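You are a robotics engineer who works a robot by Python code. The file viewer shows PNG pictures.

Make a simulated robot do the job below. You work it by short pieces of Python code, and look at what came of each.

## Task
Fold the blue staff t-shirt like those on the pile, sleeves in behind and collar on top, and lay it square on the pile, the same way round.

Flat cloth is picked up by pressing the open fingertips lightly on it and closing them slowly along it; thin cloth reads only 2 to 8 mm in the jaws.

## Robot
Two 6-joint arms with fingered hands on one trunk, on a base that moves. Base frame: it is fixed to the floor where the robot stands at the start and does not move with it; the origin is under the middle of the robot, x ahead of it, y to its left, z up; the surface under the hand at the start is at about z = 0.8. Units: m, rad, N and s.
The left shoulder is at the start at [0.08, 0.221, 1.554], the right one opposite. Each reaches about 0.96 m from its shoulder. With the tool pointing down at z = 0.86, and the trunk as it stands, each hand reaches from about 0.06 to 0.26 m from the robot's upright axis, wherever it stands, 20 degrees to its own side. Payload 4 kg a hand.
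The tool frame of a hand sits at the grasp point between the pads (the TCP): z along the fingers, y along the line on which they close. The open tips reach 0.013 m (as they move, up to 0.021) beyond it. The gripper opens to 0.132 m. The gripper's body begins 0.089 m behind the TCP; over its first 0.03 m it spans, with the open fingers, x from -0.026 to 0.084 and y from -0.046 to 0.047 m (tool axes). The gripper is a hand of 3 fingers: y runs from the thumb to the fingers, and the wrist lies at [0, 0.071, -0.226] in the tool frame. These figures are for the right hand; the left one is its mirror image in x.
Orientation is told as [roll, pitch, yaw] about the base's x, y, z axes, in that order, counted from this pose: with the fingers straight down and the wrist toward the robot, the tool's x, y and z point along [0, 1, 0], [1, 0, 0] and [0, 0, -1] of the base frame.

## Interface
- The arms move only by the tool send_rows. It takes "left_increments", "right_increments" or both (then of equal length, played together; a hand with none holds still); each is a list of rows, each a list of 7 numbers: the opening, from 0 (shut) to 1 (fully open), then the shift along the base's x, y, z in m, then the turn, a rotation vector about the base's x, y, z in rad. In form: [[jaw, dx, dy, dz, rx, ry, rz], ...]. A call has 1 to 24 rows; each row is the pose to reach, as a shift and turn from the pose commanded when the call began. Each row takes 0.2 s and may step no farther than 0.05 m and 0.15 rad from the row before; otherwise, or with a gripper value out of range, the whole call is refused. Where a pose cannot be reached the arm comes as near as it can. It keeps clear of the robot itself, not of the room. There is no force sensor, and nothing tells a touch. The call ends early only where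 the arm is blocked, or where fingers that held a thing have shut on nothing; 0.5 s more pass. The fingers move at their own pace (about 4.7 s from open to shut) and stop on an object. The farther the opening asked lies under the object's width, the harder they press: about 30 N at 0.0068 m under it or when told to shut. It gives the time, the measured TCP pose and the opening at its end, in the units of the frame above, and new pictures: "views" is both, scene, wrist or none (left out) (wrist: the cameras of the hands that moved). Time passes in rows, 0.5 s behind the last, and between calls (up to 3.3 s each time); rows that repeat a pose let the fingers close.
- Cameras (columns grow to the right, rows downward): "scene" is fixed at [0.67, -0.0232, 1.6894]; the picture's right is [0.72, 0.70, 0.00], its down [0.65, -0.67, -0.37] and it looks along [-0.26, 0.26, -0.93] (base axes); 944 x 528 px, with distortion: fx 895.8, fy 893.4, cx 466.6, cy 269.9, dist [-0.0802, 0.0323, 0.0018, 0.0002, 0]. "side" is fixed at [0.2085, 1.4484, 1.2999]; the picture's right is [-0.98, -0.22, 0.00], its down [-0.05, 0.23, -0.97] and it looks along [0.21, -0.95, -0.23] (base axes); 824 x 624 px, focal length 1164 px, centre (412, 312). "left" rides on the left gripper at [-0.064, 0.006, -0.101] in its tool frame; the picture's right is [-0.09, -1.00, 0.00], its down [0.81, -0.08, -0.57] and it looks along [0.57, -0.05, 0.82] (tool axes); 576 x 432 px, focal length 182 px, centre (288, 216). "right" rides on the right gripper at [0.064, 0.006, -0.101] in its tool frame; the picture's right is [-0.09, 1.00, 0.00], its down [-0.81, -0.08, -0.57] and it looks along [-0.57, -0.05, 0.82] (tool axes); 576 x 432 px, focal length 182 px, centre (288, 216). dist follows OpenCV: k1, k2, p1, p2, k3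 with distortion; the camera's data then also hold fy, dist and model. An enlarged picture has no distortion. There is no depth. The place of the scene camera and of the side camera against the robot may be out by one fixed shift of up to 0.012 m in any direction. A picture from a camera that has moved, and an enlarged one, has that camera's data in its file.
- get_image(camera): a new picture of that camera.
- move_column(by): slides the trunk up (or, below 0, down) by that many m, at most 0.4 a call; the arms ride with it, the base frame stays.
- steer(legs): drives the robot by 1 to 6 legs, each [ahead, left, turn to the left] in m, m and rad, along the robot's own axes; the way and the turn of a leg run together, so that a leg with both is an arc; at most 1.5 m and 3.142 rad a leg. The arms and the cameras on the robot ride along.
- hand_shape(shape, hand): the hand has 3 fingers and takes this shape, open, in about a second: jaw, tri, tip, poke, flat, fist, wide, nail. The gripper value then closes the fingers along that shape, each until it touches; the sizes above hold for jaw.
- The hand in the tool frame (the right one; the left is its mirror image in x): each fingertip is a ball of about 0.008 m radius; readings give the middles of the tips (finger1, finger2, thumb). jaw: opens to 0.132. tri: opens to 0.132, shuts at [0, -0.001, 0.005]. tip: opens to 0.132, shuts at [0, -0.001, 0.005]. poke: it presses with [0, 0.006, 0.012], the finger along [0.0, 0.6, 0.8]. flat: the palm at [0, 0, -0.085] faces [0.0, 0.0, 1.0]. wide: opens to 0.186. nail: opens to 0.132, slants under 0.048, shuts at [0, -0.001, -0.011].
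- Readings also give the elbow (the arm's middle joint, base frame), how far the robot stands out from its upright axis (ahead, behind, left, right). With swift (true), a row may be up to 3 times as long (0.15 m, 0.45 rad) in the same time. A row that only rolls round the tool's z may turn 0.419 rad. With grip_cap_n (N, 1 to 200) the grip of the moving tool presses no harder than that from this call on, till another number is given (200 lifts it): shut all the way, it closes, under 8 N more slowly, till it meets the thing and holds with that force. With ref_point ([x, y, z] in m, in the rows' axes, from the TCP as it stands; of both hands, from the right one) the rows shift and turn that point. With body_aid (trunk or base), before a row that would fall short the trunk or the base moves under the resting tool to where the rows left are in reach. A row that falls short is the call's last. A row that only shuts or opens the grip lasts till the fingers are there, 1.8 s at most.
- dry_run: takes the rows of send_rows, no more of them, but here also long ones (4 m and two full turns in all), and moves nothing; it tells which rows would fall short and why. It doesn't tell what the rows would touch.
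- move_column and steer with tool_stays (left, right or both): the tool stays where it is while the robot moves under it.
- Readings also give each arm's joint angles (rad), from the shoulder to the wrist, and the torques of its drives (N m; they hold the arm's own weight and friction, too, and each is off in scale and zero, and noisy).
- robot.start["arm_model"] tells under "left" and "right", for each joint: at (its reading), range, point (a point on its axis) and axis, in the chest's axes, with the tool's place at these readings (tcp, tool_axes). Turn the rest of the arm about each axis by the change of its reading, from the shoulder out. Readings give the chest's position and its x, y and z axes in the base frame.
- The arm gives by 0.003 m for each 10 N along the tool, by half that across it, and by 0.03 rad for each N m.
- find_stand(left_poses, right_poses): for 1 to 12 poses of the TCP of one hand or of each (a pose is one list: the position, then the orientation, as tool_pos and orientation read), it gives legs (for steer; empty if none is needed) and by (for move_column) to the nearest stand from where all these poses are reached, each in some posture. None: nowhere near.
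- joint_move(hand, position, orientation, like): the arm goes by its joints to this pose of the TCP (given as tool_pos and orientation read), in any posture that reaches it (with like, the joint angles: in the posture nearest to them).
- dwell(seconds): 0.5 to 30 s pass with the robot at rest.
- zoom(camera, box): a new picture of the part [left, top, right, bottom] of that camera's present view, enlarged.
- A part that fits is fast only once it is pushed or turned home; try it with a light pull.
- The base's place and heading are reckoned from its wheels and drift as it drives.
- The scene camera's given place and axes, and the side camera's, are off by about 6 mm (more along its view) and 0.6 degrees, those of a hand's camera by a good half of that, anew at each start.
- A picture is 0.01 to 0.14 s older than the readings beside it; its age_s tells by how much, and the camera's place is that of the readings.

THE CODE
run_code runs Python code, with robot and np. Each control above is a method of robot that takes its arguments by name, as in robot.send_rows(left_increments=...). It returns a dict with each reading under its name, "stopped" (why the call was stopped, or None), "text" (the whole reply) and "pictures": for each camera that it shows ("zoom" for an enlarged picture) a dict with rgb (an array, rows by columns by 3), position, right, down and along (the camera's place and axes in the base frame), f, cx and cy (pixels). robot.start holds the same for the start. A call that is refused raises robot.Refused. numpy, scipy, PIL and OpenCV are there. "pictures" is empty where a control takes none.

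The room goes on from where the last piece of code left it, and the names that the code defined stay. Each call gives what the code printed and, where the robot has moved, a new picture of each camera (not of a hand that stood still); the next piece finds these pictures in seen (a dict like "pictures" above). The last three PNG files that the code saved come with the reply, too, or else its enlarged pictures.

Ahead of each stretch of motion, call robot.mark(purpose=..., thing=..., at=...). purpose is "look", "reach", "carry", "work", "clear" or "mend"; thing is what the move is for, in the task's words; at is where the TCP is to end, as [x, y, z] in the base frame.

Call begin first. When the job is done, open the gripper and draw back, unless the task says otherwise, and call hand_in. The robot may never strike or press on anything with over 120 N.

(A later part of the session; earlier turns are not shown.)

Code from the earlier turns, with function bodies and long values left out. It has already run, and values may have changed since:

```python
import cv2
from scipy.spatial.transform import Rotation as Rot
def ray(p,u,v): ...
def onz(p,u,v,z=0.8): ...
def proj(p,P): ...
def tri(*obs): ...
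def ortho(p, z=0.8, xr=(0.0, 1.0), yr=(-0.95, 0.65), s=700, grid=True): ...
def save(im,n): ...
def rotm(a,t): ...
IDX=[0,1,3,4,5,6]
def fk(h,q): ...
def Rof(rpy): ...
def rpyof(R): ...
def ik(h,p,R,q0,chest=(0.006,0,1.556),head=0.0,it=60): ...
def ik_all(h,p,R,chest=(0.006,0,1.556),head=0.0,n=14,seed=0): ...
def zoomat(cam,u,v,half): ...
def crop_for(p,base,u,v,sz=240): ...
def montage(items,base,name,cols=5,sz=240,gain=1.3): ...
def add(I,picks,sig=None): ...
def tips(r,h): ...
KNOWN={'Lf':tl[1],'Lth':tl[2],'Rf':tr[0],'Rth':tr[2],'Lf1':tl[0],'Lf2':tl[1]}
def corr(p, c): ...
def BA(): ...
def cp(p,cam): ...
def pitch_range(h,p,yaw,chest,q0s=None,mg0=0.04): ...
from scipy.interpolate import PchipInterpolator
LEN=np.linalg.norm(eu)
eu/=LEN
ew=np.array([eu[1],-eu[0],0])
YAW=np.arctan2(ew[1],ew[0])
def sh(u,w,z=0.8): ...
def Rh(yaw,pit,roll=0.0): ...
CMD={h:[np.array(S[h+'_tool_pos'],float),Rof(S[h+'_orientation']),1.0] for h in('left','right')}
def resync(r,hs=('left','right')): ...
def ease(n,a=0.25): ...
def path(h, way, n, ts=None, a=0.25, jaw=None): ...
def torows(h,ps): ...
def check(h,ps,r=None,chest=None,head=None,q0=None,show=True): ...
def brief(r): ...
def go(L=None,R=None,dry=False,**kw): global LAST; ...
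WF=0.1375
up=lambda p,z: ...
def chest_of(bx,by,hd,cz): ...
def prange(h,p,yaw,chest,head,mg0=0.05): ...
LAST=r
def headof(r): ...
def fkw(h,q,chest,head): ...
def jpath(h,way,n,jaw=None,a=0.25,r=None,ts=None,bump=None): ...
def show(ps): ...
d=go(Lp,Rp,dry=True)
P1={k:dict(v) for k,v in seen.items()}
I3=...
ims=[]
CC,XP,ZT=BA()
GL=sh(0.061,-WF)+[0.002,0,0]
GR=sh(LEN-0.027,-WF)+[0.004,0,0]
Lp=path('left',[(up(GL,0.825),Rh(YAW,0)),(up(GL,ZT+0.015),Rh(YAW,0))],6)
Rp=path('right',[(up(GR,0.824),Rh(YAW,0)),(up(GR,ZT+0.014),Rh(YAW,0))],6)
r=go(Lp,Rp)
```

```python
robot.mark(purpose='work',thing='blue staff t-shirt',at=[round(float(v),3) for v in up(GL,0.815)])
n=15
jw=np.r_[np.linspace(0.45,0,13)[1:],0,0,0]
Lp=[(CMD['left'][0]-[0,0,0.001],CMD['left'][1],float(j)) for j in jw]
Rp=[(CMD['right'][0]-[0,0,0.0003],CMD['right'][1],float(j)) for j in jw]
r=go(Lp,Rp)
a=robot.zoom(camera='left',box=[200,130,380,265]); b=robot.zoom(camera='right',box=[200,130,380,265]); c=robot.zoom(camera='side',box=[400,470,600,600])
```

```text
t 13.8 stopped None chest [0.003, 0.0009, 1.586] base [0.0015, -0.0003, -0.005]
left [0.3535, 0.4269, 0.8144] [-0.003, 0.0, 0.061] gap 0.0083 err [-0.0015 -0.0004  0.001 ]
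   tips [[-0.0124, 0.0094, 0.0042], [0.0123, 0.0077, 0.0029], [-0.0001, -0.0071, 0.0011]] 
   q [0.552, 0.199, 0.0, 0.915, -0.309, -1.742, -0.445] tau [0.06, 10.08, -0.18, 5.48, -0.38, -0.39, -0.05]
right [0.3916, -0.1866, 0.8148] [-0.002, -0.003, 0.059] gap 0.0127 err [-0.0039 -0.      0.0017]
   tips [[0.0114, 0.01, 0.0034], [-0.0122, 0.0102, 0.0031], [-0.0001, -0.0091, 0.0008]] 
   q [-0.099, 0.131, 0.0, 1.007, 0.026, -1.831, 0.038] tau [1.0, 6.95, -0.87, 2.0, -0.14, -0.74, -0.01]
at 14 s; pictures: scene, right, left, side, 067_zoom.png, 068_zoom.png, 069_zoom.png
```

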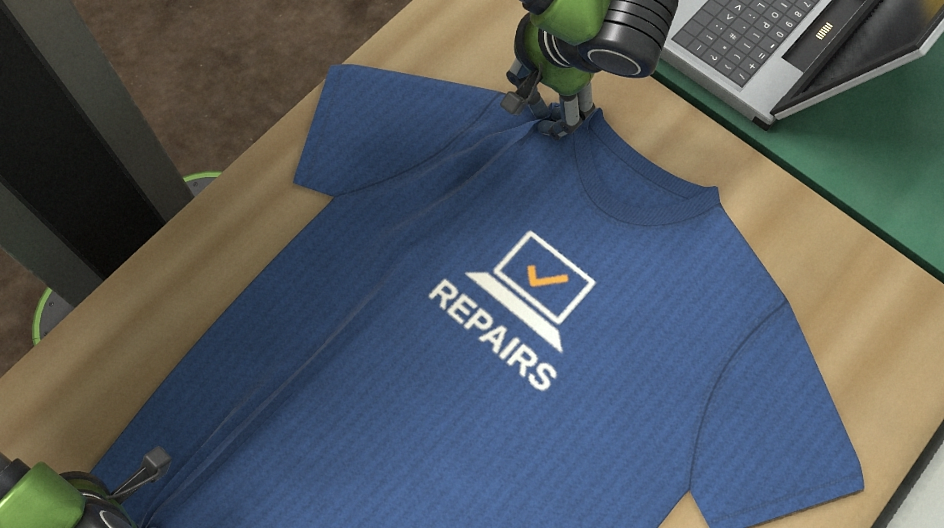

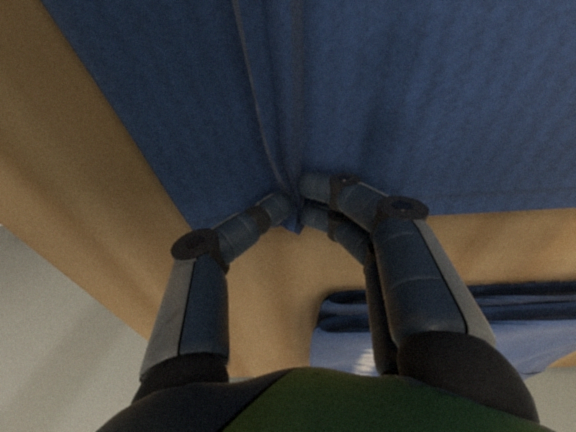

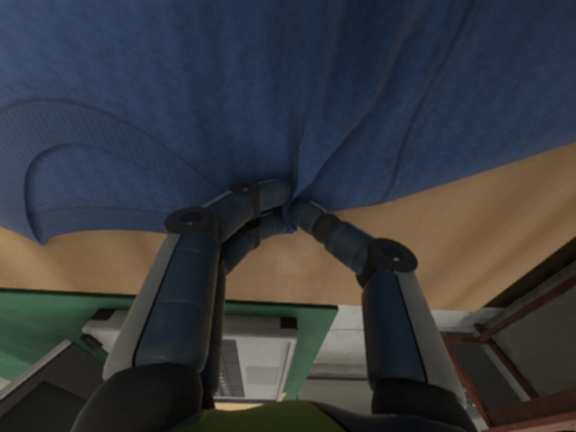

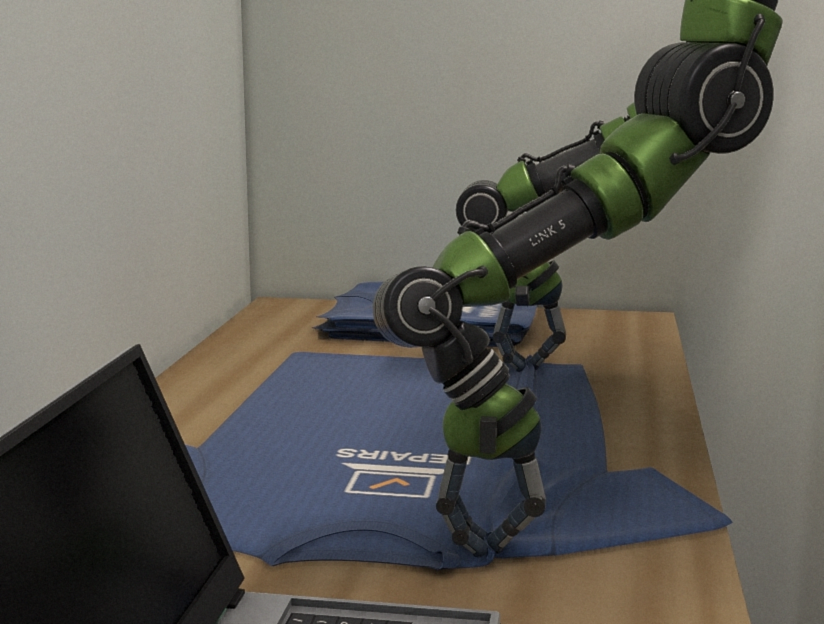

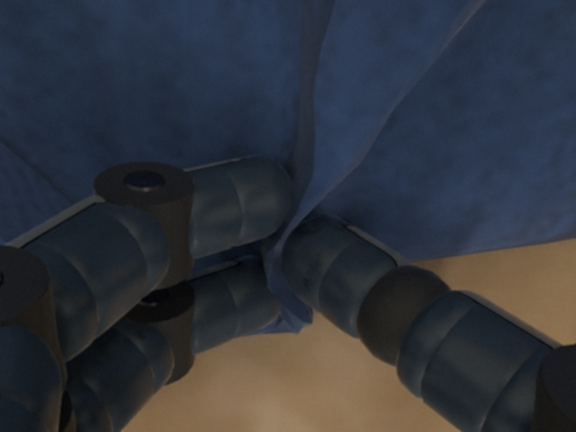

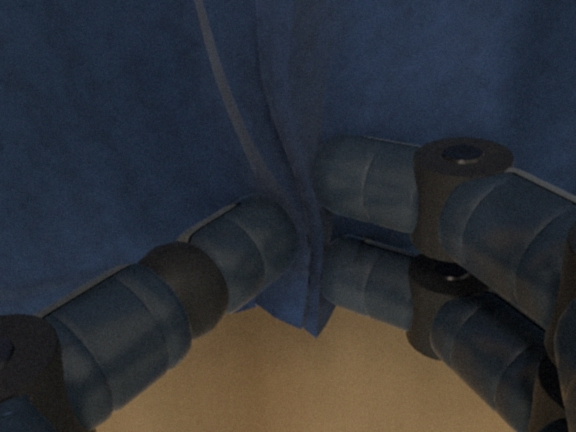

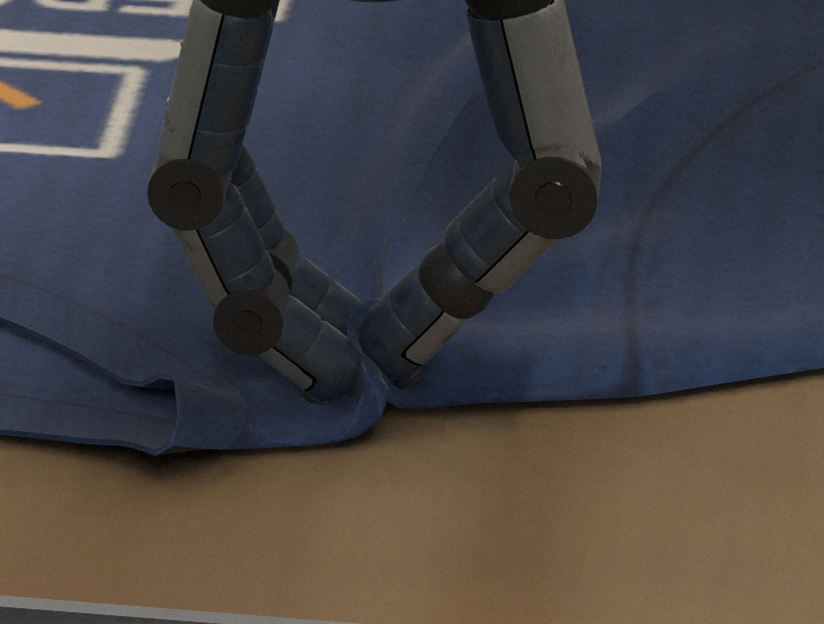

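```python
GL0=sh(0.061,-WF); GR0=sh(LEN-0.027,-WF)
def pair(dx,zz,pit,spread=0.0,dy=0.0):
    return ((up(GL0+ew*dx+eu*(spread/2+dy),zz),Rh(YAW,pit)),(up(GR0+ew*dx+eu*(-spread/2+dy),zz),Rh(YAW,pit)))
W=[pair(0.012,0.85,-0.08,0.002),pair(0.07,0.935,-0.42,0.004)]
robot.mark(purpose='work',thing='blue staff t-shirt',at=[round(float(v),3) for v in W[-1][0][0]])
Lp=path('left',[w[0] for w in W],10); Rp=path('right',[w[1] for w in W],10)
check('left',Lp); check('right',Rp); d=go(Lp,Rp,dry=True)
if 'short' not in d['text']:
    r=go(Lp,Rp)
    c=robot.zoom(camera='side',box=[300,280,700,590])
```

```text
left 0.25 0.22 0.18 0.17 0.16 0.16 0.17 0.18 0.19 0.20
right 0.17 0.14 0.10 0.09 0.09 0.10 0.11 0.13 0.15 0.16
every row is in reach
left fingertips at the last pose, as now bent (base frame): [[0.432, 0.422, 0.936], [0.429, 0.446, 0.936], [0.415, 0.433, 0.932]]
right fingertips at the last pose, as now bent (base frame): [[0.467, -0.172, 0.937], [0.469, -0.196, 0.937], [0.45, -0.185, 0.931]]
t 16.4 stopped None chest [0.0027, 0.0008, 1.586] base [0.0015, -0.0003, -0.005]
left [0.4213, 0.433, 0.9355] [-0.003, -0.422, 0.063] gap 0.0076 err [-0.0014 -0.0007  0.0005]
   tips [[-0.0119, 0.0078, 0.003], [0.0123, 0.0077, 0.0029], [0.0, -0.0052, 0.0]] 
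   q [0.595, -0.01, 0.0, 1.578, -0.14, -1.803, -0.55] tau [-0.1, 8.97, -0.14, 7.91, -0.24, 0.16, -0.01]
right [0.4579, -0.184, 0.9357] [0.0, -0.422, 0.059] gap 0.0127 err [-0.0036  0.0002  0.0007]
   tips [[0.0124, 0.0111, 0.0037], [-0.0122, 0.011, 0.0043], [0.0002, -0.0085, 0.0002]] 
   q [-0.098, -0.08, 0.0, 1.651, 0.012, -1.845, 0.04] tau [1.53, 5.82, -0.54, 3.88, -0.33, -0.25, 0.03]
at 16 s; pictures: scene, right, left, side, 073_zoom.png
```

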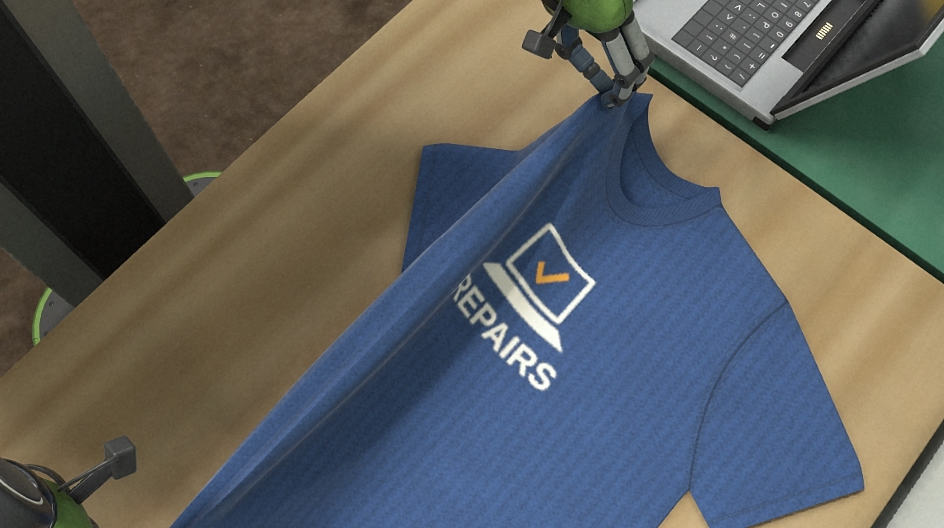

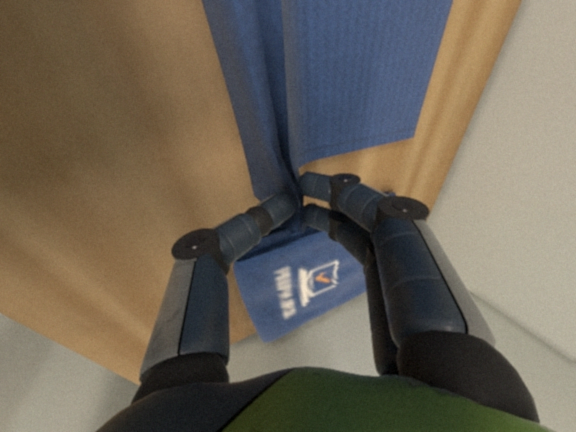

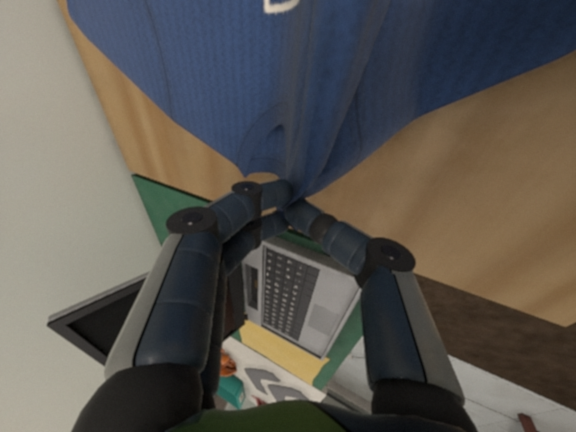

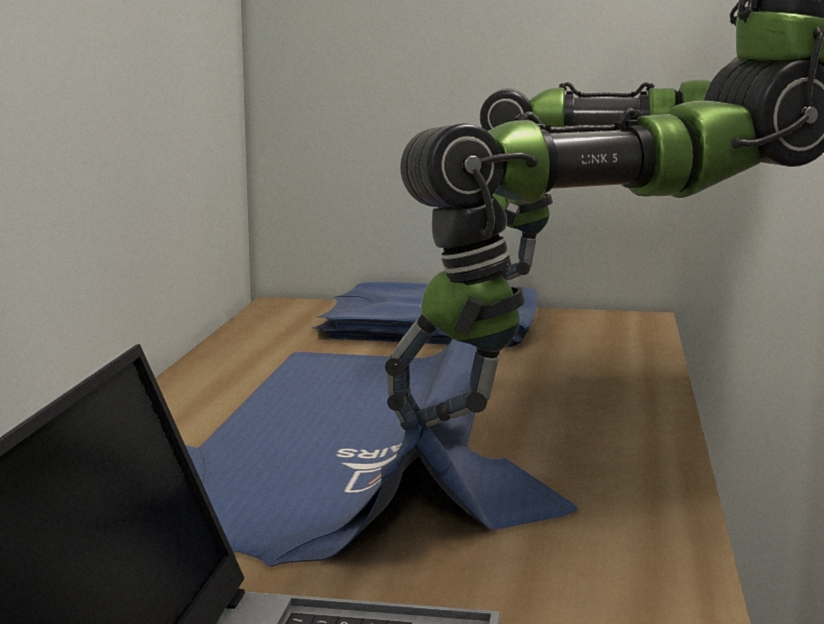

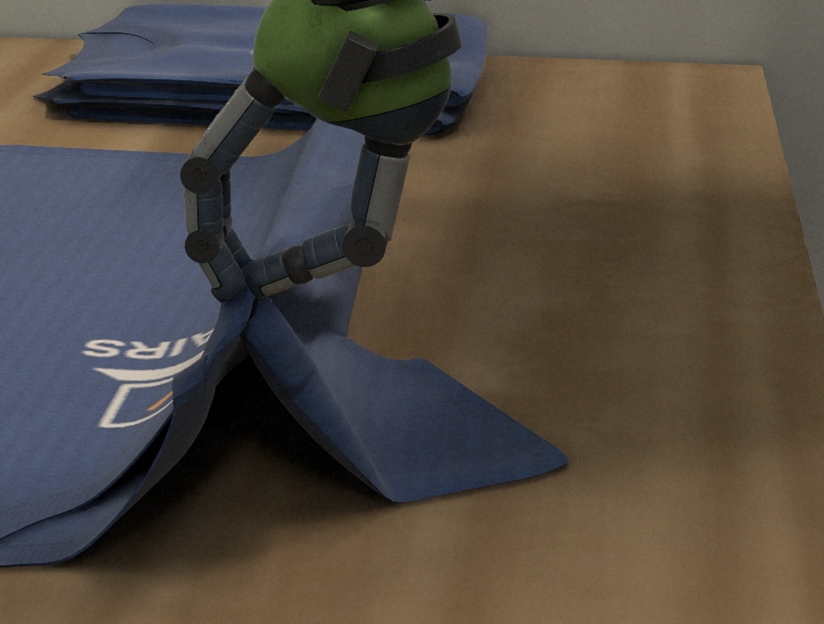

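```python
W=[pair(0.17,1.06,-0.85,0.005),pair(0.205,1.17,-1.12,0.006),pair(0.21,1.28,-1.33,0.006)]
robot.mark(purpose='work',thing='blue staff t-shirt',at=[round(float(v),3) for v in W[-1][0][0]])
Lp=path('left',[w[0] for w in W],20); Rp=path('right',[w[1] for w in W],20)
check('left',Lp); check('right',Rp); d=go(Lp,Rp,dry=True)
if 'short' not in d['text']:
    r=go(Lp,Rp)
```

```text
left 0.20 0.21 0.21 0.22 0.24 0.26 0.27 0.29 0.31 0.31 0.32 0.33 0.33 0.33 0.32 0.31 0.31 0.30 0.30 0.30
right 0.16 0.17 0.18 0.20 0.22 0.24 0.27 0.30 0.32 0.34 0.35 0.36 0.37 0.38 0.37 0.37 0.33 0.31 0.30 0.29
every row is in reach
left fingertips at the last pose, as now bent (base frame): [[0.566, 0.431, 1.288], [0.565, 0.455, 1.288], [0.559, 0.443, 1.276]]
right fingertips at the last pose, as now bent (base frame): [[0.603, -0.164, 1.291], [0.604, -0.188, 1.291], [0.595, -0.177, 1.273]]
t 20.9 stopped None chest [0.0029, 0.0009, 1.586] base [0.0015, -0.0003, -0.005]
left [0.5617, 0.4436, 1.2807] [-0.009, -1.333, 0.071] gap 0.0073 err [-0.0007  0.0001  0.0007]
   tips [[-0.0117, 0.0068, 0.0037], [0.0117, 0.0071, 0.0029], [0.0, -0.0052, 0.0]] 
   q [0.648, 0.059, 0.0, 2.206, 0.339, -1.703, -0.442] tau [0.24, 9.87, -0.26, 7.58, 0.21, 1.1, 0.02]
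right [0.598, -0.1762, 1.2802] [-0.005, -1.332, 0.066] gap 0.0109 err [-0.0033  0.0002  0.0002]
   tips [[0.0122, 0.0114, 0.0055], [-0.0125, 0.012, 0.0046], [0.0002, -0.0049, -0.001]] 
   q [-0.099, -0.021, 0.0, 2.297, -0.023, -1.641, 0.028] tau [1.16, 7.59, -0.83, 3.78, -0.5, 0.53, 0.19]
at 21 s; pictures: scene, right, left, side
```

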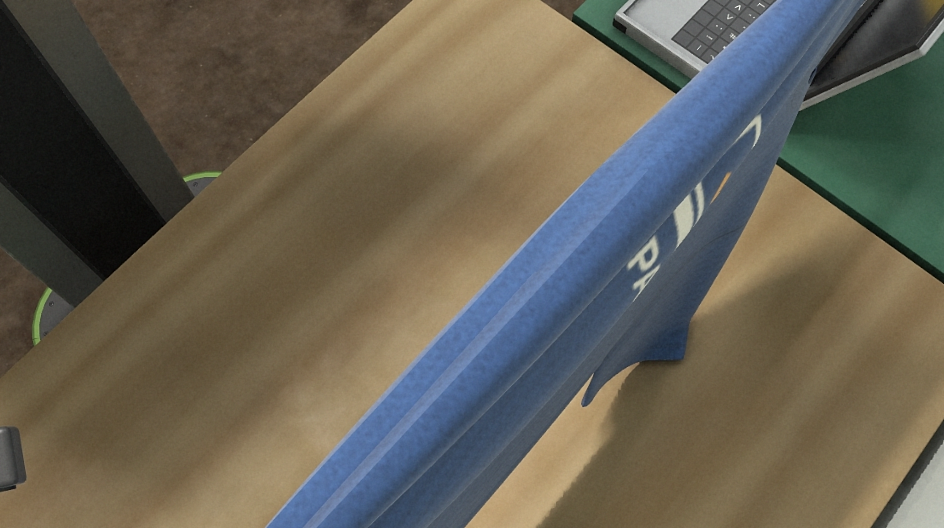

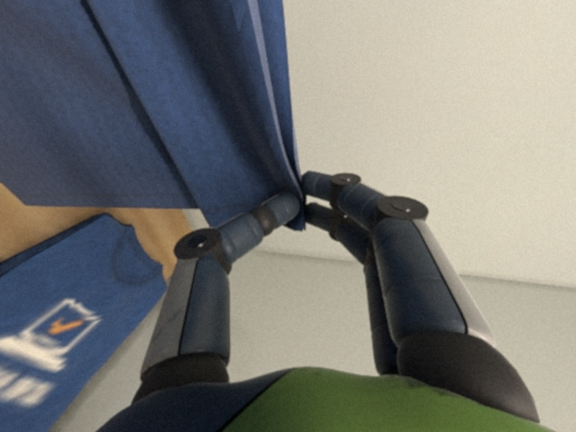

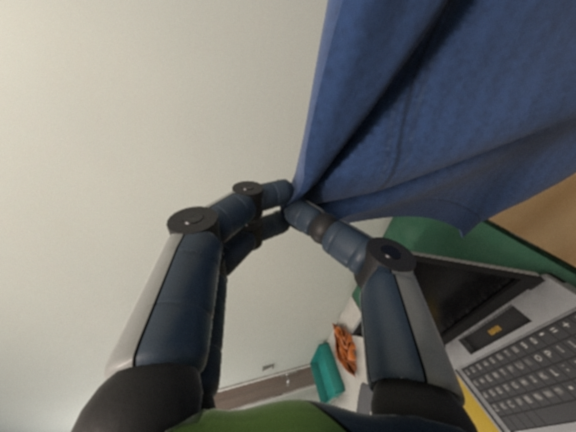

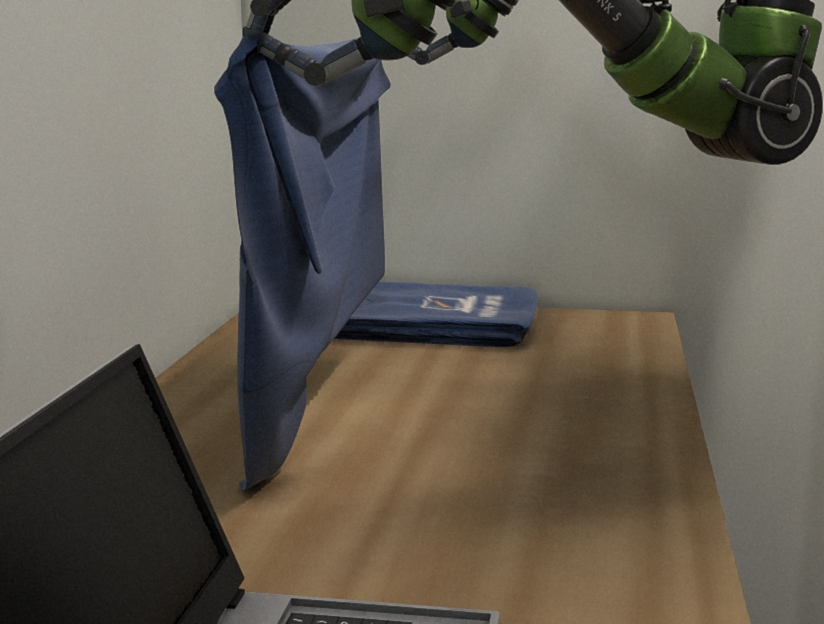

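```python
P2={k:dict(v) for k,v in seen.items()}
a=robot.zoom(camera='side',box=[170,10,490,290])['pictures']['zoom']
b=robot.zoom(camera='left',box=[230,140,370,250])['pictures']['zoom']
c=robot.zoom(camera='right',box=[190,140,340,255])['pictures']['zoom']
g=lambda im,k=1.6: np.clip(im.astype(float)*k,0,255).astype(np.uint8)
save(g(a['rgb']),'a.png'); save(g(np.hstack([cv2.resize(b['rgb'],(576,432)),cv2.resize(c['rgb'],(576,432))])),'b.png')
print('far hem corner',tri((cp(P2['side'],'side'),385,277),(cp(P2['right'],'right'),22,206)))
print('near hem corner',tri((cp(P2['side'],'side'),391,89),(cp(P2['right'],'right'),213,229)))
print('sleeve tip',tri((cp(P2['side'],'side'),242,488),(cp(P2['scene'],'scene'),685,360)))
```

```text
far hem corner (array([ 0.60953331, -0.20316737,  0.9285317 ]), [0.0001, 0.0001])
near hem corner (array([ 0.60168332, -0.20672717,  1.20554776]), [0.0021, 0.0021])
sleeve tip (array([0.64582352, 0.31944795, 0.79928764]), [0.0026, 0.0026])
at 22 s; pictures: a.png, b.png
```

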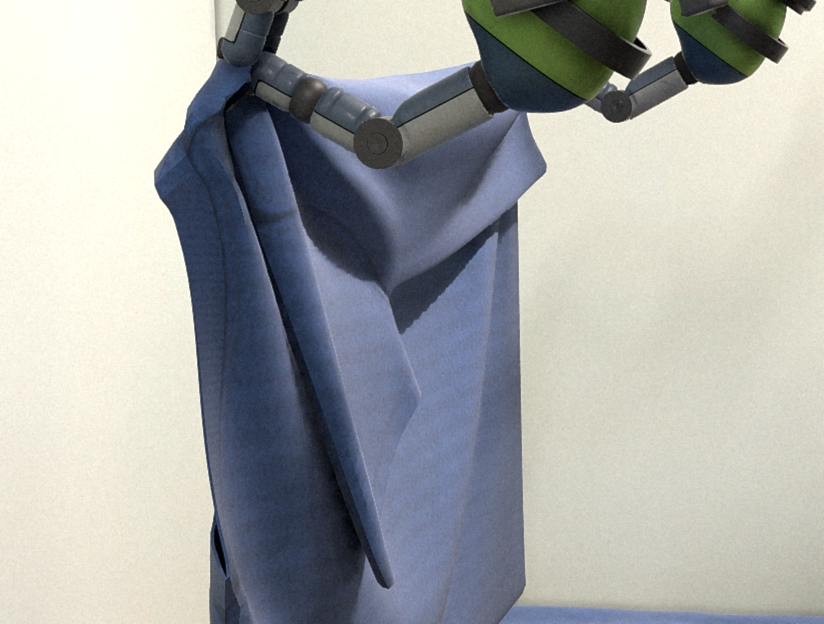

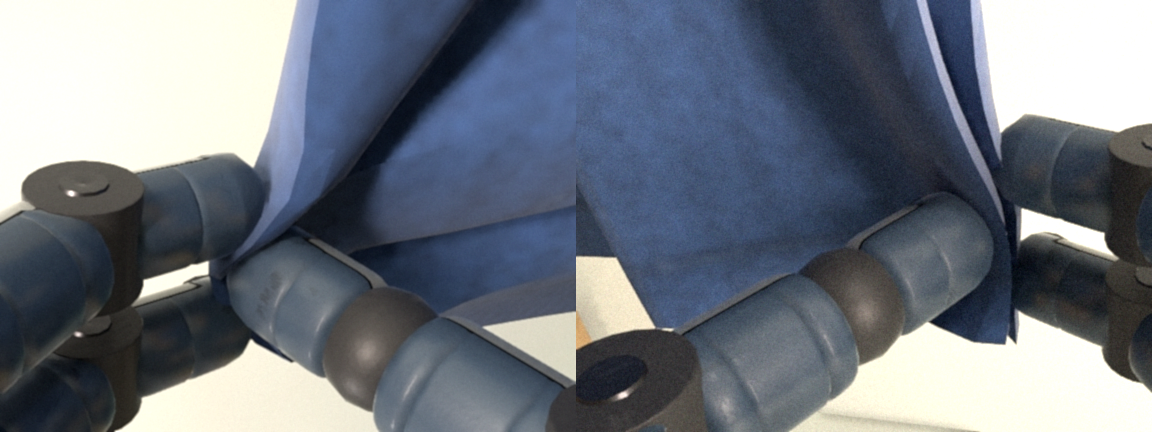

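```python
robot.mark(purpose='work',thing='blue staff t-shirt',at=[0.322,0.444,1.28])
r0=LAST
r=robot.steer(legs=[[-0.24,0,0]]); LAST=r
off={h:CMD[h][0]-np.array(r0[h+'_tool_pos']) for h in('left','right')}
resync(r)
for h in off: CMD[h][0]=CMD[h][0]+off[h]
brief(r)
```

```text
t 24.7 stopped None chest [-0.2437, 0.0026, 1.586] base [-0.2488, 0.0049, -0.001]
left [0.3146, 0.4459, 1.2797] [-0.009, -1.333, 0.071] gap 0.0073 err [-0.0007  0.0001  0.0007]
   tips [[-0.0117, 0.0068, 0.0037], [0.0117, 0.0071, 0.0029], [0.0, -0.0052, 0.0]] 
   q [0.648, 0.059, 0.0, 2.204, 0.339, -1.702, -0.442] tau [-0.02, 9.6, 0.15, 7.79, 0.22, 0.94, -0.01]
right [0.3521, -0.1737, 1.2797] [-0.004, -1.33, 0.066] gap 0.0109 err [-0.0033  0.0002  0.0002]
   tips [[0.0122, 0.0114, 0.0055], [-0.0125, 0.012, 0.0046], [0.0002, -0.0049, -0.001]] 
   q [-0.099, -0.019, 0.0, 2.295, -0.023, -1.641, 0.028] tau [1.3, 6.52, -0.68, 4.21, -0.39, 0.46, 0.11]
at 25 s; pictures: scene, right, left, side
```

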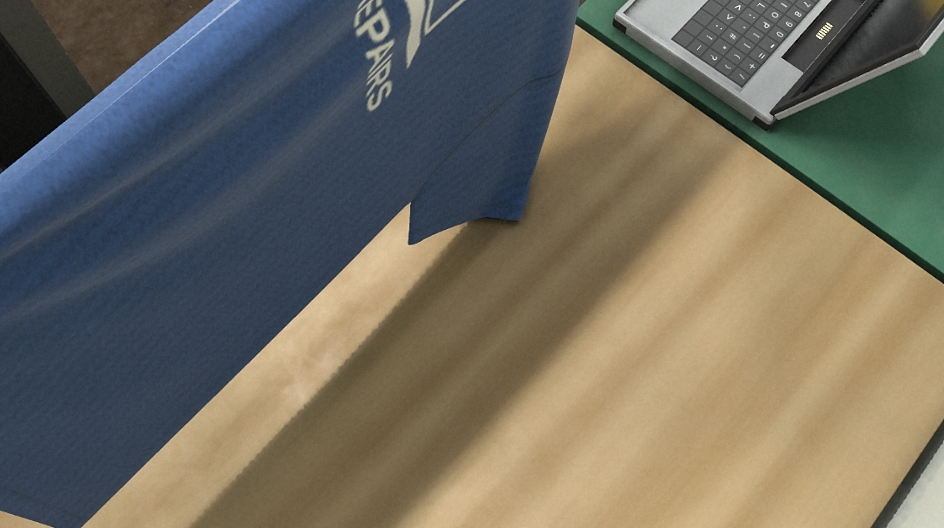

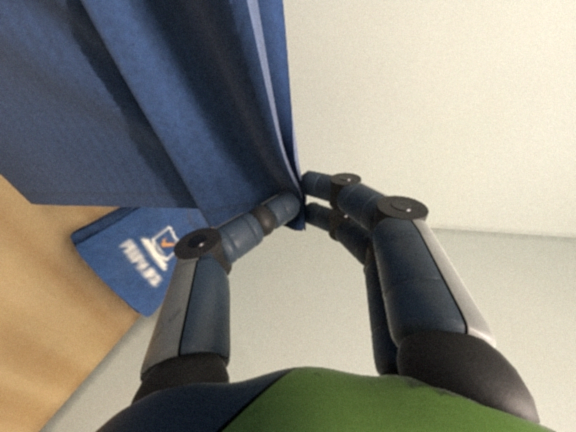

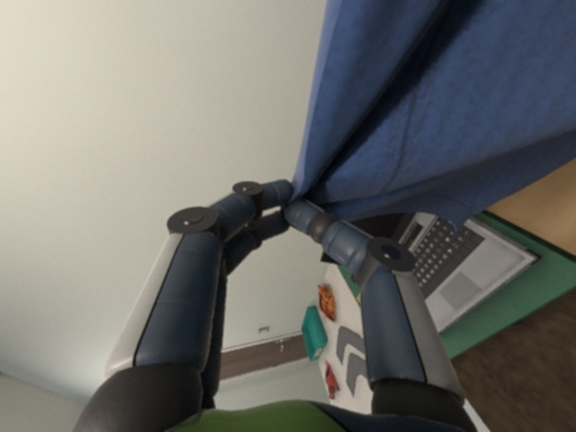

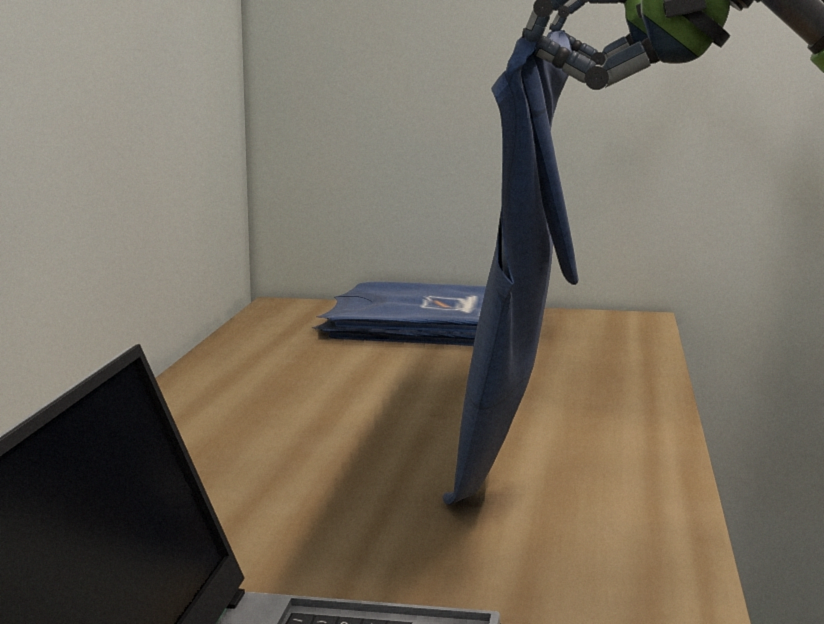

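```python
BL=CMD['left'][0].copy(); BR=CMD['right'][0].copy()
def pr(dx,zz,pit,spread=0.0,dy=0.0,dxr=0.0):
    return ((up(BL+ew*dx+eu*(spread/2+dy),zz),Rh(YAW,pit)),(up(BR+ew*(dx+dxr)+eu*(-spread/2+dy),zz),Rh(YAW,pit)))
W=[pr(-0.015,1.312,-1.38,0.006)]
robot.mark(purpose='work',thing='blue staff t-shirt',at=[round(float(v),3) for v in W[-1][0][0]])
Lp=path('left',[w[0] for w in W],6); Rp=path('right',[w[1] for w in W],6)
check('left',Lp); check('right',Rp); d=go(Lp,Rp,dry=True)
if 'short' not in d['text']:
    r=go(Lp,Rp)
    c=robot.zoom(camera='side',box=[380,340,640,540])
```

```text
left 0.30 0.29 0.28 0.27 0.26 0.26
right 0.29 0.27 0.25 0.23 0.21 0.20
every row is in reach
left fingertips at the last pose, as now bent (base frame): [[0.303, 0.436, 1.32], [0.301, 0.46, 1.32], [0.297, 0.448, 1.309]]
right fingertips at the last pose, as now bent (base frame): [[0.342, -0.165, 1.324], [0.343, -0.189, 1.324], [0.333, -0.178, 1.307]]
t 27.0 stopped None chest [-0.2448, 0.0025, 1.586] base [-0.2487, 0.0049, -0.001]
left [0.2983, 0.4478, 1.313] [-0.005, -1.379, 0.068] gap 0.0073 err [-0.0018 -0.      0.001 ]
   tips [[-0.0117, 0.0068, 0.0037], [0.0117, 0.0071, 0.0029], [0.0, -0.0052, 0.0]] 
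   q [0.688, 0.061, 0.0, 2.285, 0.386, -1.749, -0.438] tau [0.14, 9.8, -0.15, 7.21, 0.02, 1.1, 0.12]
right [0.3356, -0.1779, 1.3133] [0.005, -1.381, 0.059] gap 0.0109 err [-0.005  -0.0001  0.0013]
   tips [[0.0122, 0.0114, 0.0055], [-0.0125, 0.012, 0.0046], [0.0002, -0.0049, -0.001]] 
   q [-0.091, -0.031, 0.0, 2.391, -0.016, -1.677, 0.019] tau [2.11, 6.37, -0.36, 3.81, -0.35, 0.47, 0.1]
at 27 s; pictures: scene, right, left, side, 085_zoom.png
```

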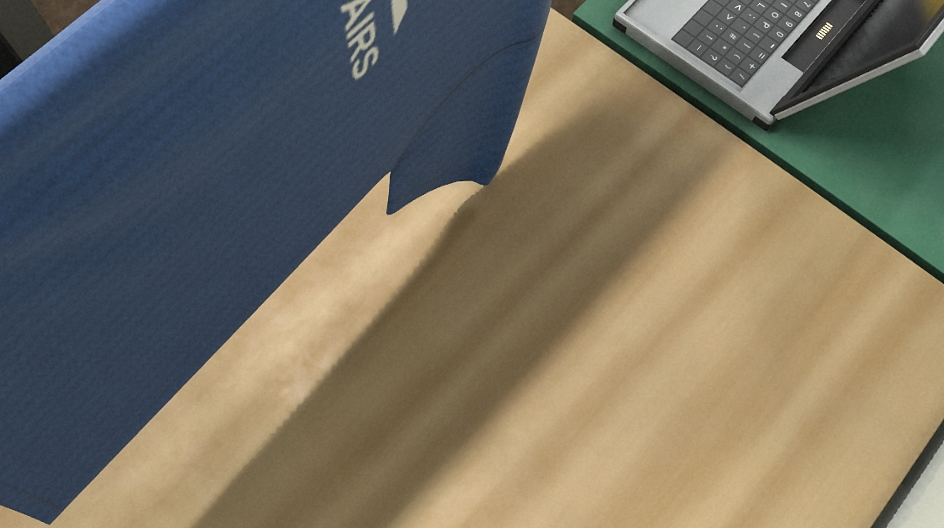

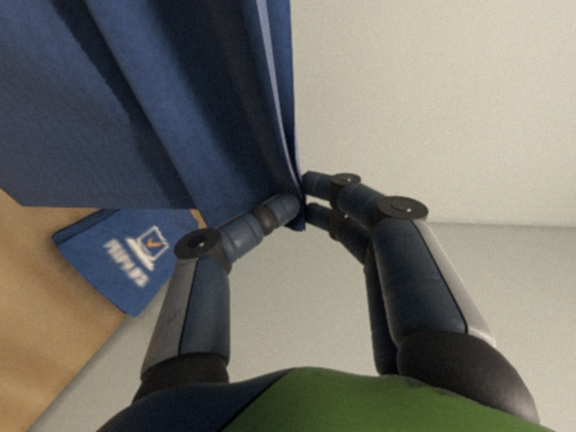

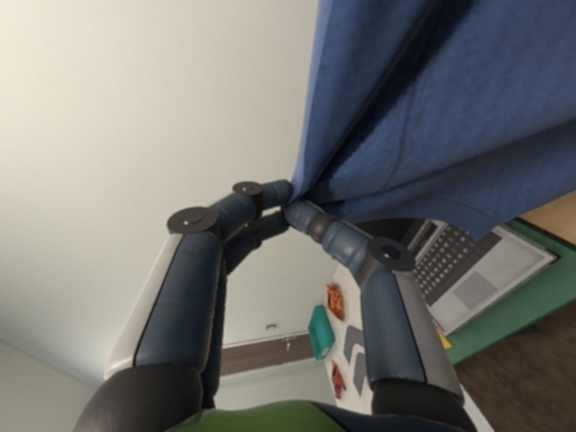

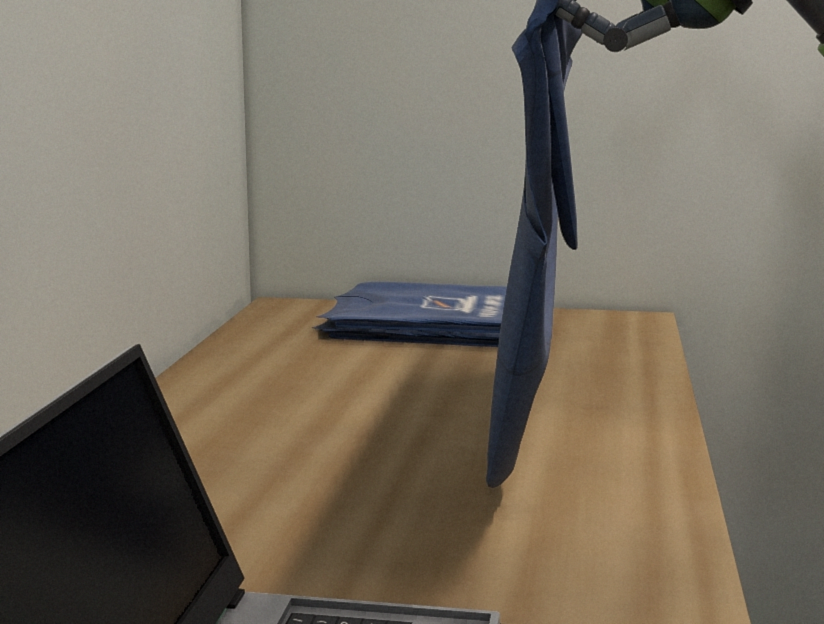

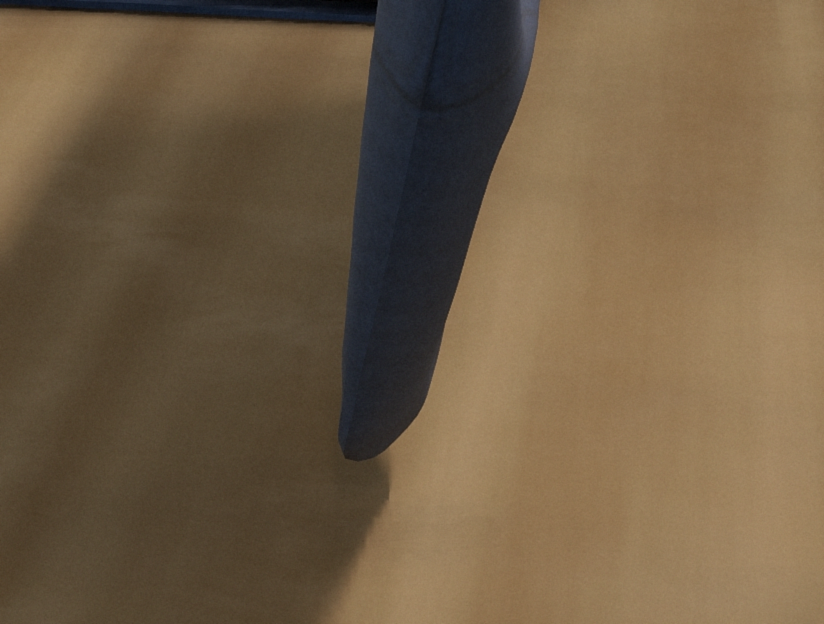

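```python
P3={k:dict(v) for k,v in seen.items()}
print('sleeve tip',tri((cp(P3['side'],'side'),495,487),(cp(P3['scene'],'scene'),487,185)))
W=[pr(0.035,1.292,-1.36,0.006),pr(0.10,1.255,-1.31,0.006),pr(0.17,1.195,-1.22,0.006)]
robot.mark(purpose='work',thing='blue staff t-shirt',at=[round(float(v),3) for v in W[-1][0][0]])
Lp=path('left',[w[0] for w in W],8); Rp=path('right',[w[1] for w in W],8)
check('left',Lp); check('right',Rp); d=go(Lp,Rp,dry=True)
if 'short' not in d['text']:
    r=go(Lp,Rp)
    c=robot.zoom(camera='side',box=[300,300,640,560])
```

```text
sleeve tip (array([0.36714998, 0.31246171, 0.82167134]), [0.0031, 0.0031])
left 0.27 0.32 0.36 0.41 0.46 0.51 0.55 0.57
right 0.24 0.33 0.41 0.45 0.49 0.53 0.57 0.59
every row is in reach
left fingertips at the last pose, as now bent (base frame): [[0.488, 0.448, 1.202], [0.487, 0.472, 1.202], [0.48, 0.459, 1.192]]
right fingertips at the last pose, as now bent (base frame): [[0.528, -0.154, 1.206], [0.529, -0.178, 1.206], [0.517, -0.166, 1.191]]
t 29.1 stopped None chest [-0.2433, 0.0027, 1.586] base [-0.2487, 0.0049, -0.001]
left [0.482, 0.4593, 1.1959] [-0.005, -1.22, 0.068] gap 0.0073 err [-0.0027 -0.0001  0.0009]
   tips [[-0.0117, 0.0068, 0.0037], [0.0117, 0.0071, 0.0029], [0.0, -0.0052, 0.0]] 
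   q [0.454, 0.391, 0.0, 1.548, 0.195, -1.45, -0.367] tau [-0.4, 17.99, -0.13, 7.99, -0.12, 0.99, 0.08]
right [0.5192, -0.1658, 1.1958] [0.005, -1.225, 0.059] gap 0.0109 err [-0.006   0.0004  0.0008]
   tips [[0.0122, 0.0114, 0.0055], [-0.0125, 0.012, 0.0046], [0.0002, -0.0049, -0.001]] 
   q [-0.079, 0.353, 0.0, 1.602, -0.005, -1.426, 0.016] tau [2.02, 14.65, -0.74, 3.93, -0.36, 0.5, 0.1]
at 29 s; pictures: scene, right, left, side, 089_zoom.png
```

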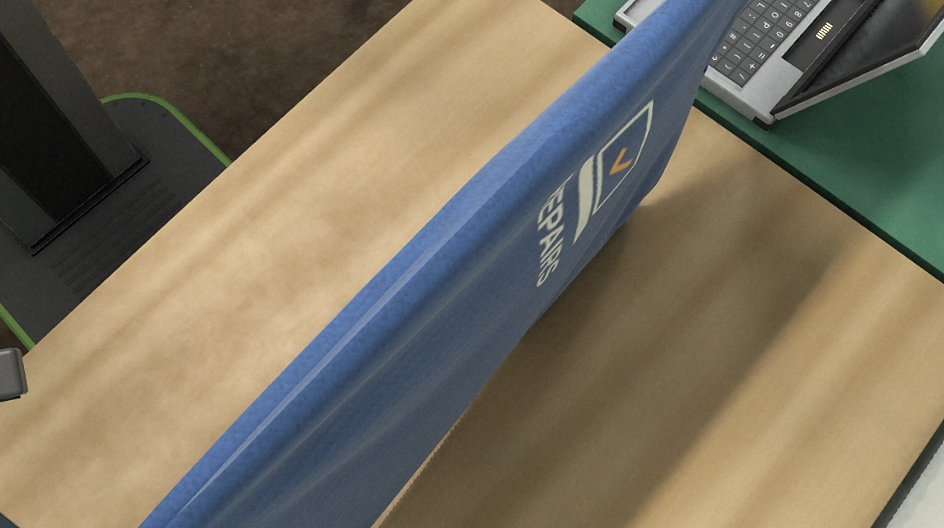

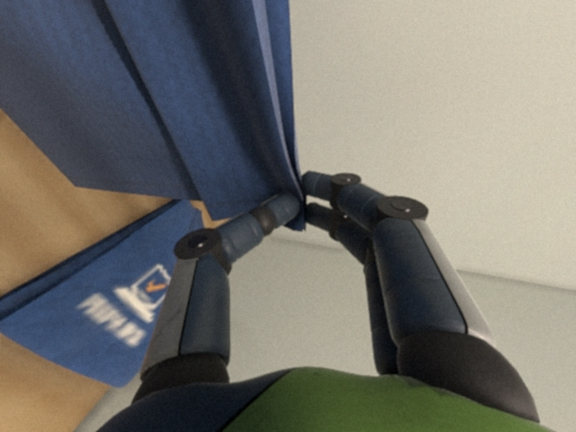

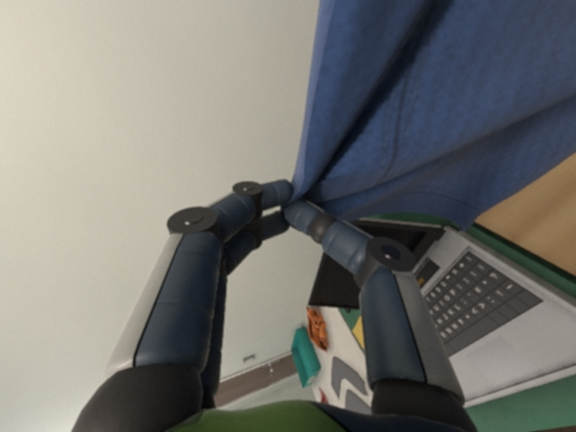

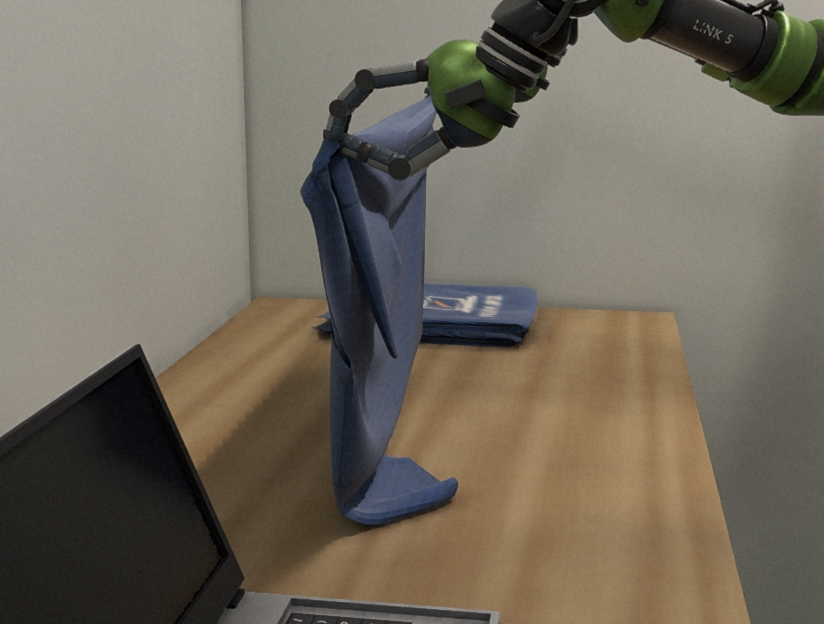

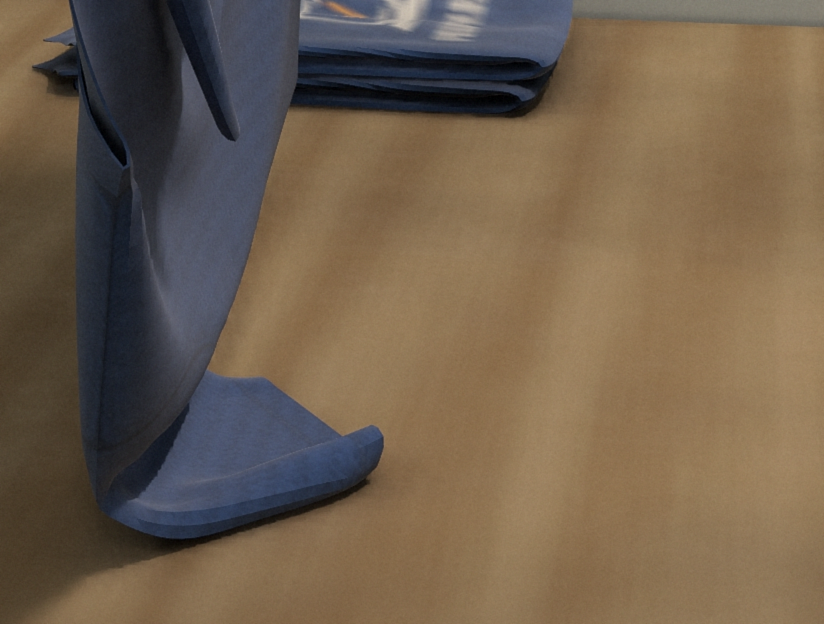

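```python
P4={k:dict(v) for k,v in seen.items()}
s4=cp(P4['side'],'side')
print('sleeve low',onz(s4,411,458,0.803),'tip',onz(s4,456,492,0.803),'bend',onz(s4,360,524,0.802))
print('far hem corner',tri((s4,420,345),(cp(P4['right'],'right'),76,186)))
for cz in (1.586,1.53,1.48,1.44):
    ch=np.array(LAST['chest position']); ch[2]=cz; print(cz)
    for dx,zz in [(0.17,1.195),(0.29,1.085),(0.31,1.05),(0.2,0.94),(0.08,0.82),(0.04,0.82)]:
        w=pr(dx,zz,0,0.006)
        print('   ',dx,zz,prange('left',w[0][0],YAW,ch,0),prange('right',w[1][0],YAW,ch,0))
```

```text
sleeve low [0.47978553 0.19908917 0.803     ] tip [0.41001805 0.28798103 0.803     ] bend [0.49022323 0.3888367  0.802     ]
far hem corner (array([ 0.55397199, -0.19330509,  0.82941435]), [0.0, 0.0])
1.586
    0.17 1.195 (-0.7, -1.8) (-0.7, -1.8)
    0.29 1.085 None (-1.3, -1.4)
    0.31 1.05 None None
    0.2 0.94 None None
    0.08 0.82 None None
    0.04 0.82 None (-0.8, -1.1)
1.53
    0.17 1.195 (-0.9, -1.8) (-0.9, -1.8)
    0.29 1.085 (-1.0, -1.7) (-1.0, -1.8)
    0.31 1.05 None None
    0.2 0.94 (-0.9, -1.5) (-0.9, -1.5)
    0.08 0.82 (-0.7, -1.3) (-0.6, -1.4)
    0.04 0.82 (-0.5, -1.4) (-0.4, -1.4)
1.48
    0.17 1.195 (-1.0, -1.8) (-1.0, -1.8)
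    0.29 1.085 (-0.9, -1.8) (-0.9, -1.8)
    0.31 1.05 (-1.1, -1.7) (-1.1, -1.7)
    0.2 0.94 (-0.7, -1.7) (-0.7, -1.8)
    0.08 0.82 (-0.5, -1.6) (-0.4, -1.7)
    0.04 0.82 (-0.3, -1.7) (-0.3, -1.8)
1.44
    0.17 1.195 (-1.1, -1.8) (-1.1, -1.8)
    0.29 1.085 (-0.8, -1.8) (-0.8, -1.8)
    0.31 1.05 (-1.0, -1.8) (-1.0, -1.8)
    0.2 0.94 (-0.6, -1.8) (-0.6, -1.8)
    0.08 0.82 (-0.3, -1.8) (-0.3, -1.8)
    0.04 0.82 (-0.2, -1.8) (-0.2, -1.8)
at 29 s; pictures: none, as the robot has not moved
```

```python
robot.mark(purpose='work',thing='blue staff t-shirt',at=[round(float(v),3) for v in pr(0.31,1.06,0)[0][0]])
r0=LAST
r=robot.move_column(by=-0.12,tool_stays='both'); LAST=r; brief(r)
for h in('left','right'): CMD[h][0]=CMD[h][0]+np.array(r[h+'_tool_pos'])-np.array(r0[h+'_tool_pos'])
W=[pr(0.225,1.158,-1.2,0.006),pr(0.285,1.105,-1.18,0.006),pr(0.312,1.062,-1.18,0.006)]
Lp=path('left',[w[0] for w in W],8); Rp=path('right',[w[1] for w in W],8)
check('left',Lp); check('right',Rp); d=go(Lp,Rp,dry=True)
if 'short' not in d['text']:
    r=go(Lp,Rp)
    c=robot.zoom(camera='side',box=[180,270,520,560])
```

```text
t 31.4 stopped None chest [-0.2427, 0.0028, 1.4659] base [-0.2487, 0.0049, -0.001]
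left [0.4827, 0.46, 1.1966] [-0.005, -1.222, 0.068] gap 0.0073 err [-0.002   0.0006  0.0016]
   tips [[-0.0117, 0.0068, 0.0037], [0.0117, 0.0071, 0.0029], [0.0, -0.0052, 0.0]] 
   q [0.454, 0.52, 0.0, 1.721, 0.197, -1.747, -0.307] tau [0.8, 19.12, -0.07, 7.71, -0.01, 0.91, 0.12]
right [0.5197, -0.1662, 1.1962] [0.005, -1.224, 0.061] gap 0.0109 err [-0.0055  0.      0.0012]
   tips [[0.0122, 0.0114, 0.0055], [-0.0125, 0.012, 0.0046], [0.0002, -0.0049, -0.001]] 
   q [-0.079, 0.487, 0.0, 1.777, -0.005, -1.733, 0.012] tau [1.84, 15.87, -1.26, 3.92, -0.5, 0.41, 0.1]
left 0.29 0.35 0.43 0.53 0.63 0.75 0.70 0.62
right 0.30 0.36 0.45 0.54 0.64 0.76 0.71 0.64
every row is in reach
left fingertips at the last pose, as now bent (base frame): [[0.629, 0.456, 1.068], [0.628, 0.48, 1.068], [0.621, 0.467, 1.058]]
right fingertips at the last pose, as now bent (base frame): [[0.67, -0.144, 1.072], [0.671, -0.168, 1.072], [0.658, -0.157, 1.057]]
t 34.3 stopped None chest [-0.2417, 0.0027, 1.466] base [-0.2487, 0.0049, -0.001]
left [0.623, 0.4674, 1.0622] [0.0, -1.182, 0.066] gap 0.0072 err [-0.0035 -0.0009  0.0002]
   tips [[-0.0117, 0.0068, 0.0037], [0.0117, 0.0071, 0.0029], [0.0, -0.0052, 0.0]] 
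   q [0.365, 0.84, 0.0, 0.763, 0.152, -1.138, -0.33] tau [0.16, 24.12, 0.06, 8.48, -0.07, 0.79, 0.11]
right [0.6609, -0.1569, 1.0623] [0.002, -1.189, 0.065] gap 0.0109 err [-0.006   0.0004  0.0003]
   tips [[0.0122, 0.0114, 0.0055], [-0.0125, 0.012, 0.0046], [0.0002, -0.0049, -0.001]] 
   q [-0.075, 0.817, 0.0, 0.801, -0.005, -1.122, 0.012] tau [1.66, 20.0, -0.76, 4.29, -0.36, 0.42, 0.12]
at 34 s; pictures: scene, right, left, side, 094_zoom.png
```

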